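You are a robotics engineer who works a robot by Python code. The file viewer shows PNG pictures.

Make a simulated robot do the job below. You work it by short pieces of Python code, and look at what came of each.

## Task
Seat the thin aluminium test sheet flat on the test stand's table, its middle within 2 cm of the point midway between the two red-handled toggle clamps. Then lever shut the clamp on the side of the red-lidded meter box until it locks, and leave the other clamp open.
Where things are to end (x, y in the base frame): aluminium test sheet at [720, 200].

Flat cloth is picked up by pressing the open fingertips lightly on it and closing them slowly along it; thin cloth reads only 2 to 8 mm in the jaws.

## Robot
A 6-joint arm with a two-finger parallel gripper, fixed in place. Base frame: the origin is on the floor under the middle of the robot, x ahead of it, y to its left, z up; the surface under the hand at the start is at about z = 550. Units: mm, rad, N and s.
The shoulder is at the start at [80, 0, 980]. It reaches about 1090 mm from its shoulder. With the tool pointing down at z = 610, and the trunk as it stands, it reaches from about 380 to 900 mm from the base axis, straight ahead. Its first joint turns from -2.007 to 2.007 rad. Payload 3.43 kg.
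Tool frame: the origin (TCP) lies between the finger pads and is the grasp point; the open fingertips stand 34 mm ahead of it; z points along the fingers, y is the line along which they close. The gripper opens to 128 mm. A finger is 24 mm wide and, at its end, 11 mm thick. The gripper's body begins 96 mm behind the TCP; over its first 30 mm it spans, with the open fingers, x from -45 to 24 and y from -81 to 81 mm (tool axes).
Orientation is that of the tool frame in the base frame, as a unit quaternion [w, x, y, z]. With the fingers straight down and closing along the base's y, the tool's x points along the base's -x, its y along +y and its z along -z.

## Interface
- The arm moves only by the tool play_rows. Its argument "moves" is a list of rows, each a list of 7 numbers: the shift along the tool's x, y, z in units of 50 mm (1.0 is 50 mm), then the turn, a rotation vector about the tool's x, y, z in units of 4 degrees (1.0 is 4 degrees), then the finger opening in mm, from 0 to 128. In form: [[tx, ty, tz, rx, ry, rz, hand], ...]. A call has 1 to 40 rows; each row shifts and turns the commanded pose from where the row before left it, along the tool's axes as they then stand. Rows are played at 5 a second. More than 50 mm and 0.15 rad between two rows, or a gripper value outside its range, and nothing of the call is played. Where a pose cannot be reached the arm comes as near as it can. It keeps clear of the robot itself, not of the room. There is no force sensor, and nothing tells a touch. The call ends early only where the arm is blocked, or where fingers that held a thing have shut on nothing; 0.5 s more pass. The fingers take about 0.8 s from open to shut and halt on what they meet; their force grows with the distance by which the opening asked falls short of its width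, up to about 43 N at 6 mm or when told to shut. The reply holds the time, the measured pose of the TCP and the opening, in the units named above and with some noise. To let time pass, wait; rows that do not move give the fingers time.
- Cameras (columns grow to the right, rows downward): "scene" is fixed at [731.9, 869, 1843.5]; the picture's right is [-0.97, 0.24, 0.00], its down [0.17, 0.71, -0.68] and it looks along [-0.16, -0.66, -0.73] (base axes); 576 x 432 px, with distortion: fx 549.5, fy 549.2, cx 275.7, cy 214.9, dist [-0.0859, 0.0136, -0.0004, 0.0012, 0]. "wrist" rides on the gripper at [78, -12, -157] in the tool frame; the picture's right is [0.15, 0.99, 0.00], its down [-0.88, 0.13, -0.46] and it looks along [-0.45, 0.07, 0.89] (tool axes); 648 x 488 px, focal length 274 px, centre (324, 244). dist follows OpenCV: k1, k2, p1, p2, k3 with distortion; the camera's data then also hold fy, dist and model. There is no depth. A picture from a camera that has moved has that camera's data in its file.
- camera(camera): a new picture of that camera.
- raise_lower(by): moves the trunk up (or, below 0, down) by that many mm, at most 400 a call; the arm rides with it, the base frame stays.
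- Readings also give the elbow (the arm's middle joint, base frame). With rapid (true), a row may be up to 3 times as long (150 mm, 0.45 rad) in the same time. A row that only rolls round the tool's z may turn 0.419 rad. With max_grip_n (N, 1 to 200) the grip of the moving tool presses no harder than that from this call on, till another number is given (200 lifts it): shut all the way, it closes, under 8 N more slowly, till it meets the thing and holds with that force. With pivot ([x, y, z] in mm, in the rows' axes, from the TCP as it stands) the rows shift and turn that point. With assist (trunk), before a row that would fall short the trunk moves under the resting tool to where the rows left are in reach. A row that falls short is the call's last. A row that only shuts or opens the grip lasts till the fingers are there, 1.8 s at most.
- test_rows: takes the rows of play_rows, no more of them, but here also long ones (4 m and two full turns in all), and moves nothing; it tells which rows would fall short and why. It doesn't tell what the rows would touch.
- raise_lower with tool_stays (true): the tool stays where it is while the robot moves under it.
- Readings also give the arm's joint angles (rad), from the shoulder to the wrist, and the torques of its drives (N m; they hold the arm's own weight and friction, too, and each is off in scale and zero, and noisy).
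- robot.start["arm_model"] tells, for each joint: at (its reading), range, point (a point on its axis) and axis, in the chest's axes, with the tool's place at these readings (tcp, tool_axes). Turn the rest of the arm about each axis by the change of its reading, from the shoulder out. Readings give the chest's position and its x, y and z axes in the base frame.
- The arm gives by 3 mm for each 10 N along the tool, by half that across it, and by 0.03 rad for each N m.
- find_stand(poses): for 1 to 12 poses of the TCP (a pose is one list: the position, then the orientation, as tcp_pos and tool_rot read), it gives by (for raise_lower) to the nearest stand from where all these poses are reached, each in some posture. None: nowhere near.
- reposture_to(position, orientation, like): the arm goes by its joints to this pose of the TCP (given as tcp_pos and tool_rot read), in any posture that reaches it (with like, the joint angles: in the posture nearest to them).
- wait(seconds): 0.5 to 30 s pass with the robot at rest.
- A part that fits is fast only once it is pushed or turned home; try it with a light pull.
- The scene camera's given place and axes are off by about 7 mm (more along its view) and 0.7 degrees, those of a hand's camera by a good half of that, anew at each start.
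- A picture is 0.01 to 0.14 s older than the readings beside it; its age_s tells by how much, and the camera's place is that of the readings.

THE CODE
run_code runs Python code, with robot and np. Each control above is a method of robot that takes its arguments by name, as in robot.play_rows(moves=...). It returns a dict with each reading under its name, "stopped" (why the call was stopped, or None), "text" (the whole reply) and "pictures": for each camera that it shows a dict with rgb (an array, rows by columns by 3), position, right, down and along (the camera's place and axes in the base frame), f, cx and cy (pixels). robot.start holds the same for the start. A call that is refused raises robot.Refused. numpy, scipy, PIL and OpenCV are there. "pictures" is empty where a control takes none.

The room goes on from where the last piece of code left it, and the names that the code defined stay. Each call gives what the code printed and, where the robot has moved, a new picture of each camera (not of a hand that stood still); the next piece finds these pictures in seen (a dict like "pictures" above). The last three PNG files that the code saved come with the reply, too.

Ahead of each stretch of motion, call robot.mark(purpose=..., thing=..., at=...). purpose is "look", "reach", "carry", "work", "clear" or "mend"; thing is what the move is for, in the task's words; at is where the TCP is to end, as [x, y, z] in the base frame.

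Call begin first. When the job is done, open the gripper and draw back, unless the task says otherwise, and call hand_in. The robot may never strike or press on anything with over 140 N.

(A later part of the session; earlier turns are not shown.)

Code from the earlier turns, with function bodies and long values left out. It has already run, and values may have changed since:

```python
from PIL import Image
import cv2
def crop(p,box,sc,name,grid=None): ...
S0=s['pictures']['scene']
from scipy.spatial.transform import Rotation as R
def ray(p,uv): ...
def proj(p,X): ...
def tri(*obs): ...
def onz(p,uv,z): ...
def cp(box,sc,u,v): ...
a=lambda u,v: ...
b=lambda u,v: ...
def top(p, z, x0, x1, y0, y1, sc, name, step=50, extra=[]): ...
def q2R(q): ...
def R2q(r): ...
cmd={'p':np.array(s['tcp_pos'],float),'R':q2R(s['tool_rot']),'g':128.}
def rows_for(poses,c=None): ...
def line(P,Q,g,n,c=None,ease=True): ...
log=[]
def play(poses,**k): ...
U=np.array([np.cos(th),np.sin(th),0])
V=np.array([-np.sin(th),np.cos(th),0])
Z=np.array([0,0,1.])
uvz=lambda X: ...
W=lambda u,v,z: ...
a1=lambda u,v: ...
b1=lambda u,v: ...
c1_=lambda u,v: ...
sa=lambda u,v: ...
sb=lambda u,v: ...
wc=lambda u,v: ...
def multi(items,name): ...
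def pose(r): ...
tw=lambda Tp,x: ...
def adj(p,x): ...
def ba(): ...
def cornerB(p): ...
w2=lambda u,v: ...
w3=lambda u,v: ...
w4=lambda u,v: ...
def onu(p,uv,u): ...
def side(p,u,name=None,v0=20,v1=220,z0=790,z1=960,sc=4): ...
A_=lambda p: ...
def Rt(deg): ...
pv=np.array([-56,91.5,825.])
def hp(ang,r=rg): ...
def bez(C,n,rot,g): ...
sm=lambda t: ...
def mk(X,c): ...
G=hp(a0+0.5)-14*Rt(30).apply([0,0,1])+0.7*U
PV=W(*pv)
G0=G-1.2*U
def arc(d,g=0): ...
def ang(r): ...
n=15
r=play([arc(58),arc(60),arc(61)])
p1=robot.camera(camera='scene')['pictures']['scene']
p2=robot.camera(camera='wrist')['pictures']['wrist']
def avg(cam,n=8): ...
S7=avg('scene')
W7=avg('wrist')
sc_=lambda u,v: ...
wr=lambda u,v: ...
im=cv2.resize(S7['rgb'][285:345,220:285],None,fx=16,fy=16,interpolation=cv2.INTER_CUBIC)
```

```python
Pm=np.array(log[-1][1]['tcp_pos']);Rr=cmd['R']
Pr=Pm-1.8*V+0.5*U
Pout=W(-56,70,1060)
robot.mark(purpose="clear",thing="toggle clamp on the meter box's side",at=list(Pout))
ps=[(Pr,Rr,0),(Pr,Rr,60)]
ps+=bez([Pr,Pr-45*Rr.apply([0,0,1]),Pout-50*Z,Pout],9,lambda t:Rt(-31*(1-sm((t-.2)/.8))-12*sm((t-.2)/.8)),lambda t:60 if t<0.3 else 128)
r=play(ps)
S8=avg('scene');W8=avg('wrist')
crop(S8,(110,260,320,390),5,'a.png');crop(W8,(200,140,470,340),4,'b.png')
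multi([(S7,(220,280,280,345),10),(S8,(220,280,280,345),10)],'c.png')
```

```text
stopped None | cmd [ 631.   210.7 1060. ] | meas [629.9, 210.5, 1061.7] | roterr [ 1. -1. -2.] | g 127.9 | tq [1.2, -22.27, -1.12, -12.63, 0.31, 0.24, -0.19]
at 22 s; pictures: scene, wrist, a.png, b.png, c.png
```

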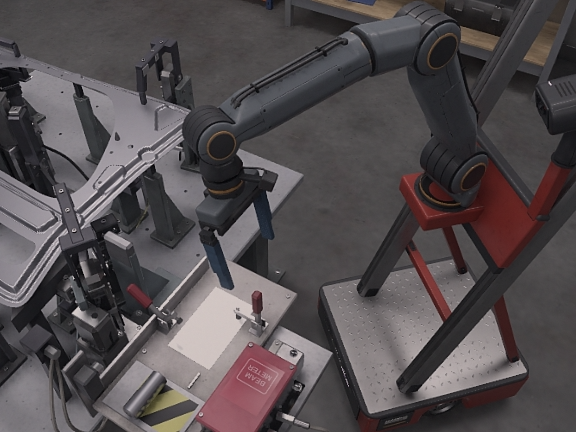

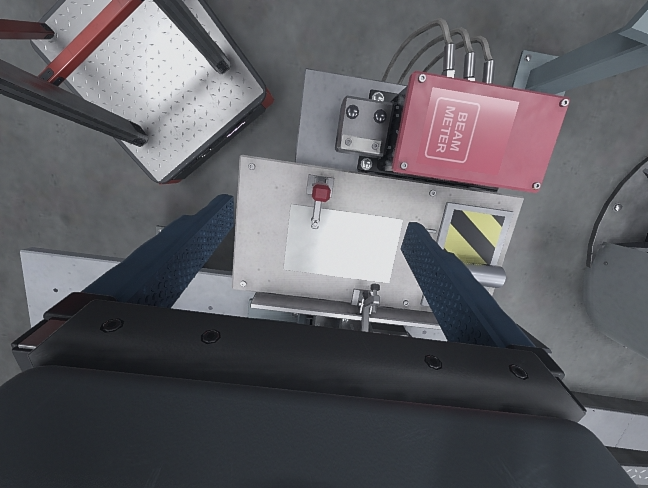

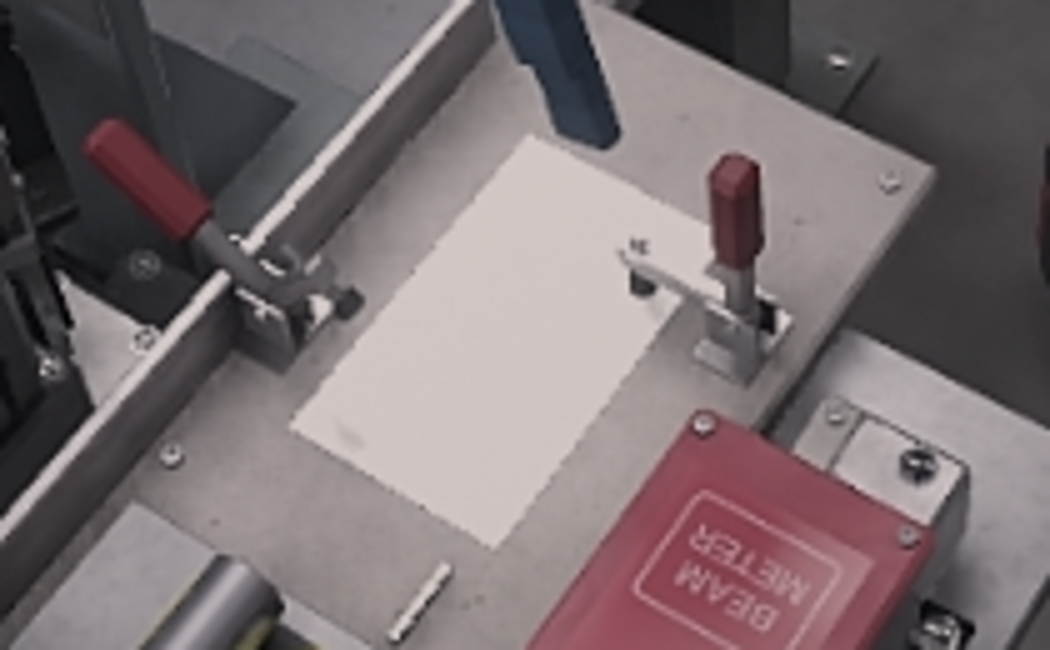

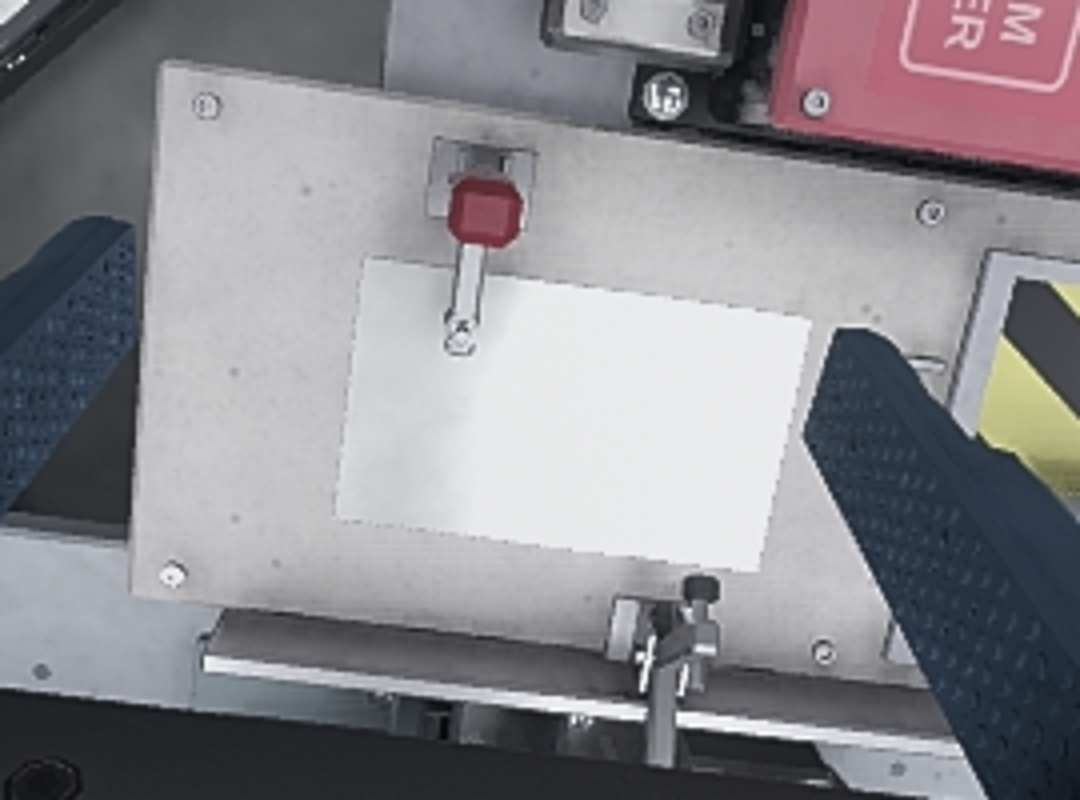

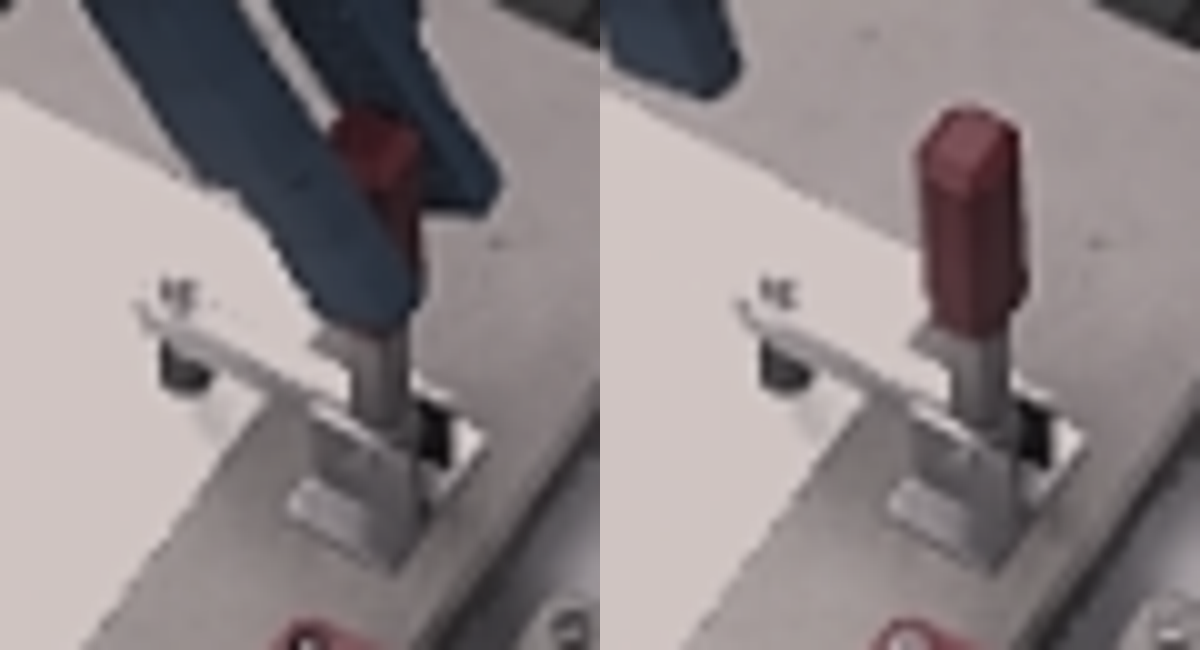

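```python
robot.wait(seconds=2)
S9=avg('scene');W9=avg('wrist');q=A_(W9)
w=lambda u,v:cp((200,140),4,u,v)
cs=np.array([onz(q,w(*x),801) for x in[(365,257),(811,320),(757,572),(335,518)]])
print('sheet middle',cs.mean(0))
n_=np.mean([onz(q,w(*x),802) for x in[(436,138),(538,152),(427,214),(528,229)]],0)
f_=np.mean([onz(q,w(*x),802) for x in[(613,596),(605,656)]],0)+20*U
print('clamps',n_,f_,'midpoint',(n_+f_)/2)
X,e=tri((q,w(486,212)),(A_(S9),cp((220,280),10,368,142)));print('handle tip',uvz(X),e,'base',uvz(n_))
multi([(S0,(115,275,300,375),3),(S9,(115,275,300,375),3)],'a.png')
multi([(W8,(295,165,345,240),10),(W9,(295,165,345,240),10)],'b.png')
```

```text
sheet middle [711.4 198.  801. ]
clamps [615.3 226.7 802. ] [809.  172.6 802. ] midpoint [712.1 199.6 802. ]
handle tip [-56.5  92.  925.9] [0.3, 0.3] base [-56.   92.4 802. ]
at 24 s; pictures: scene, wrist, a.png, b.png
```

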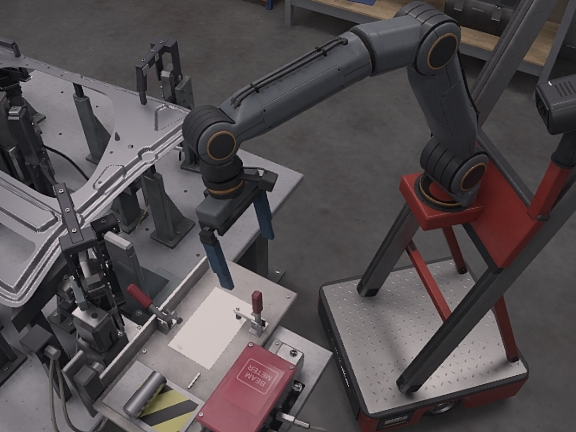

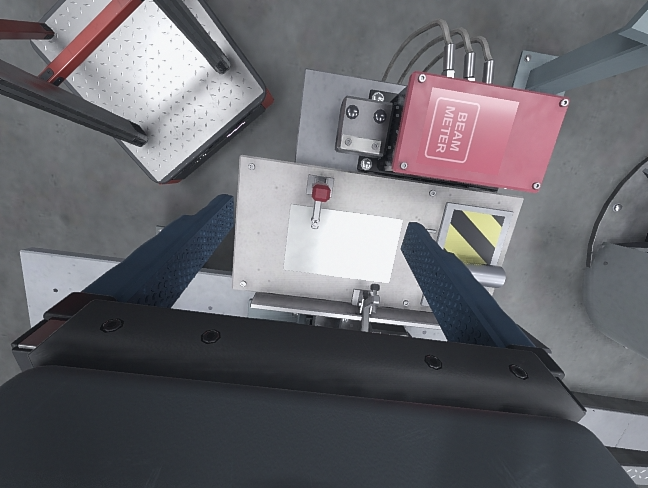

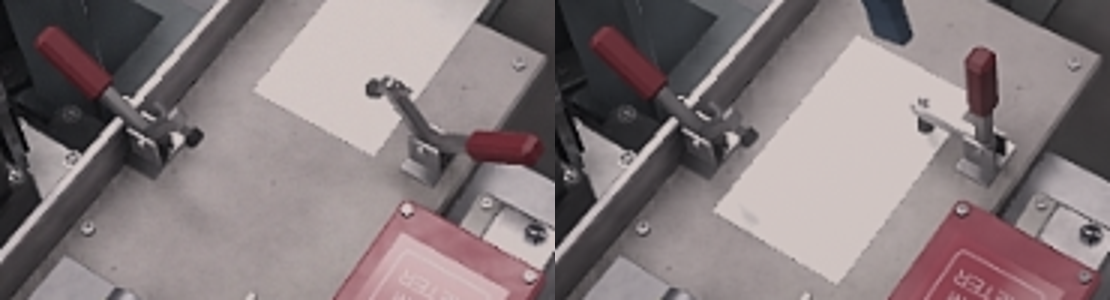

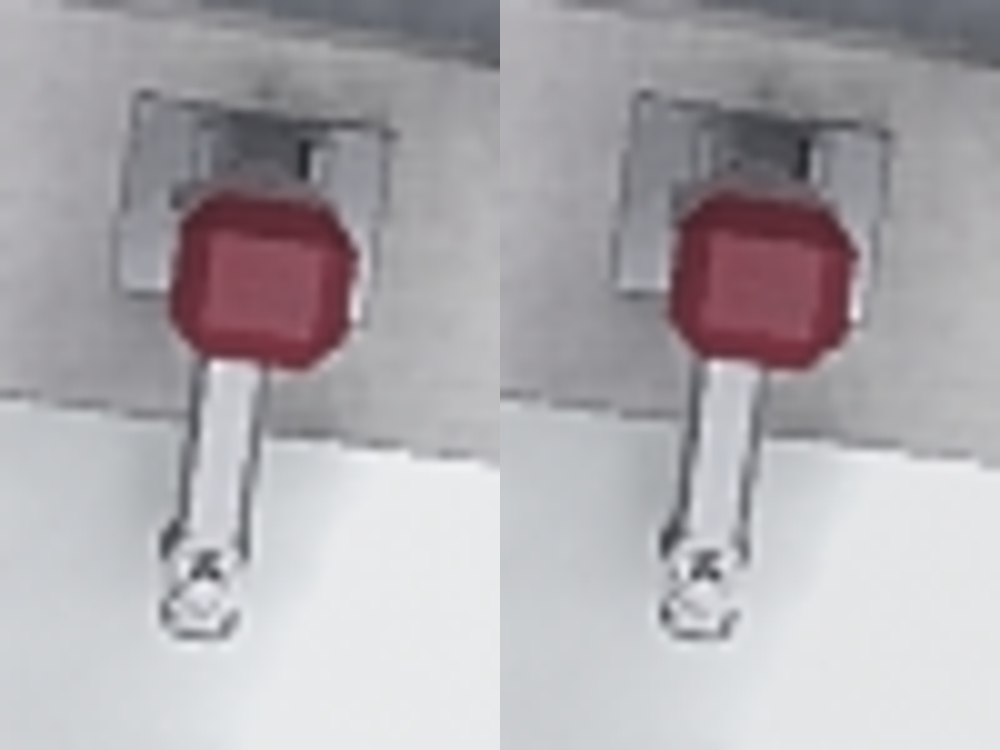

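Request:
hand_in()

```text
Handed in.
```

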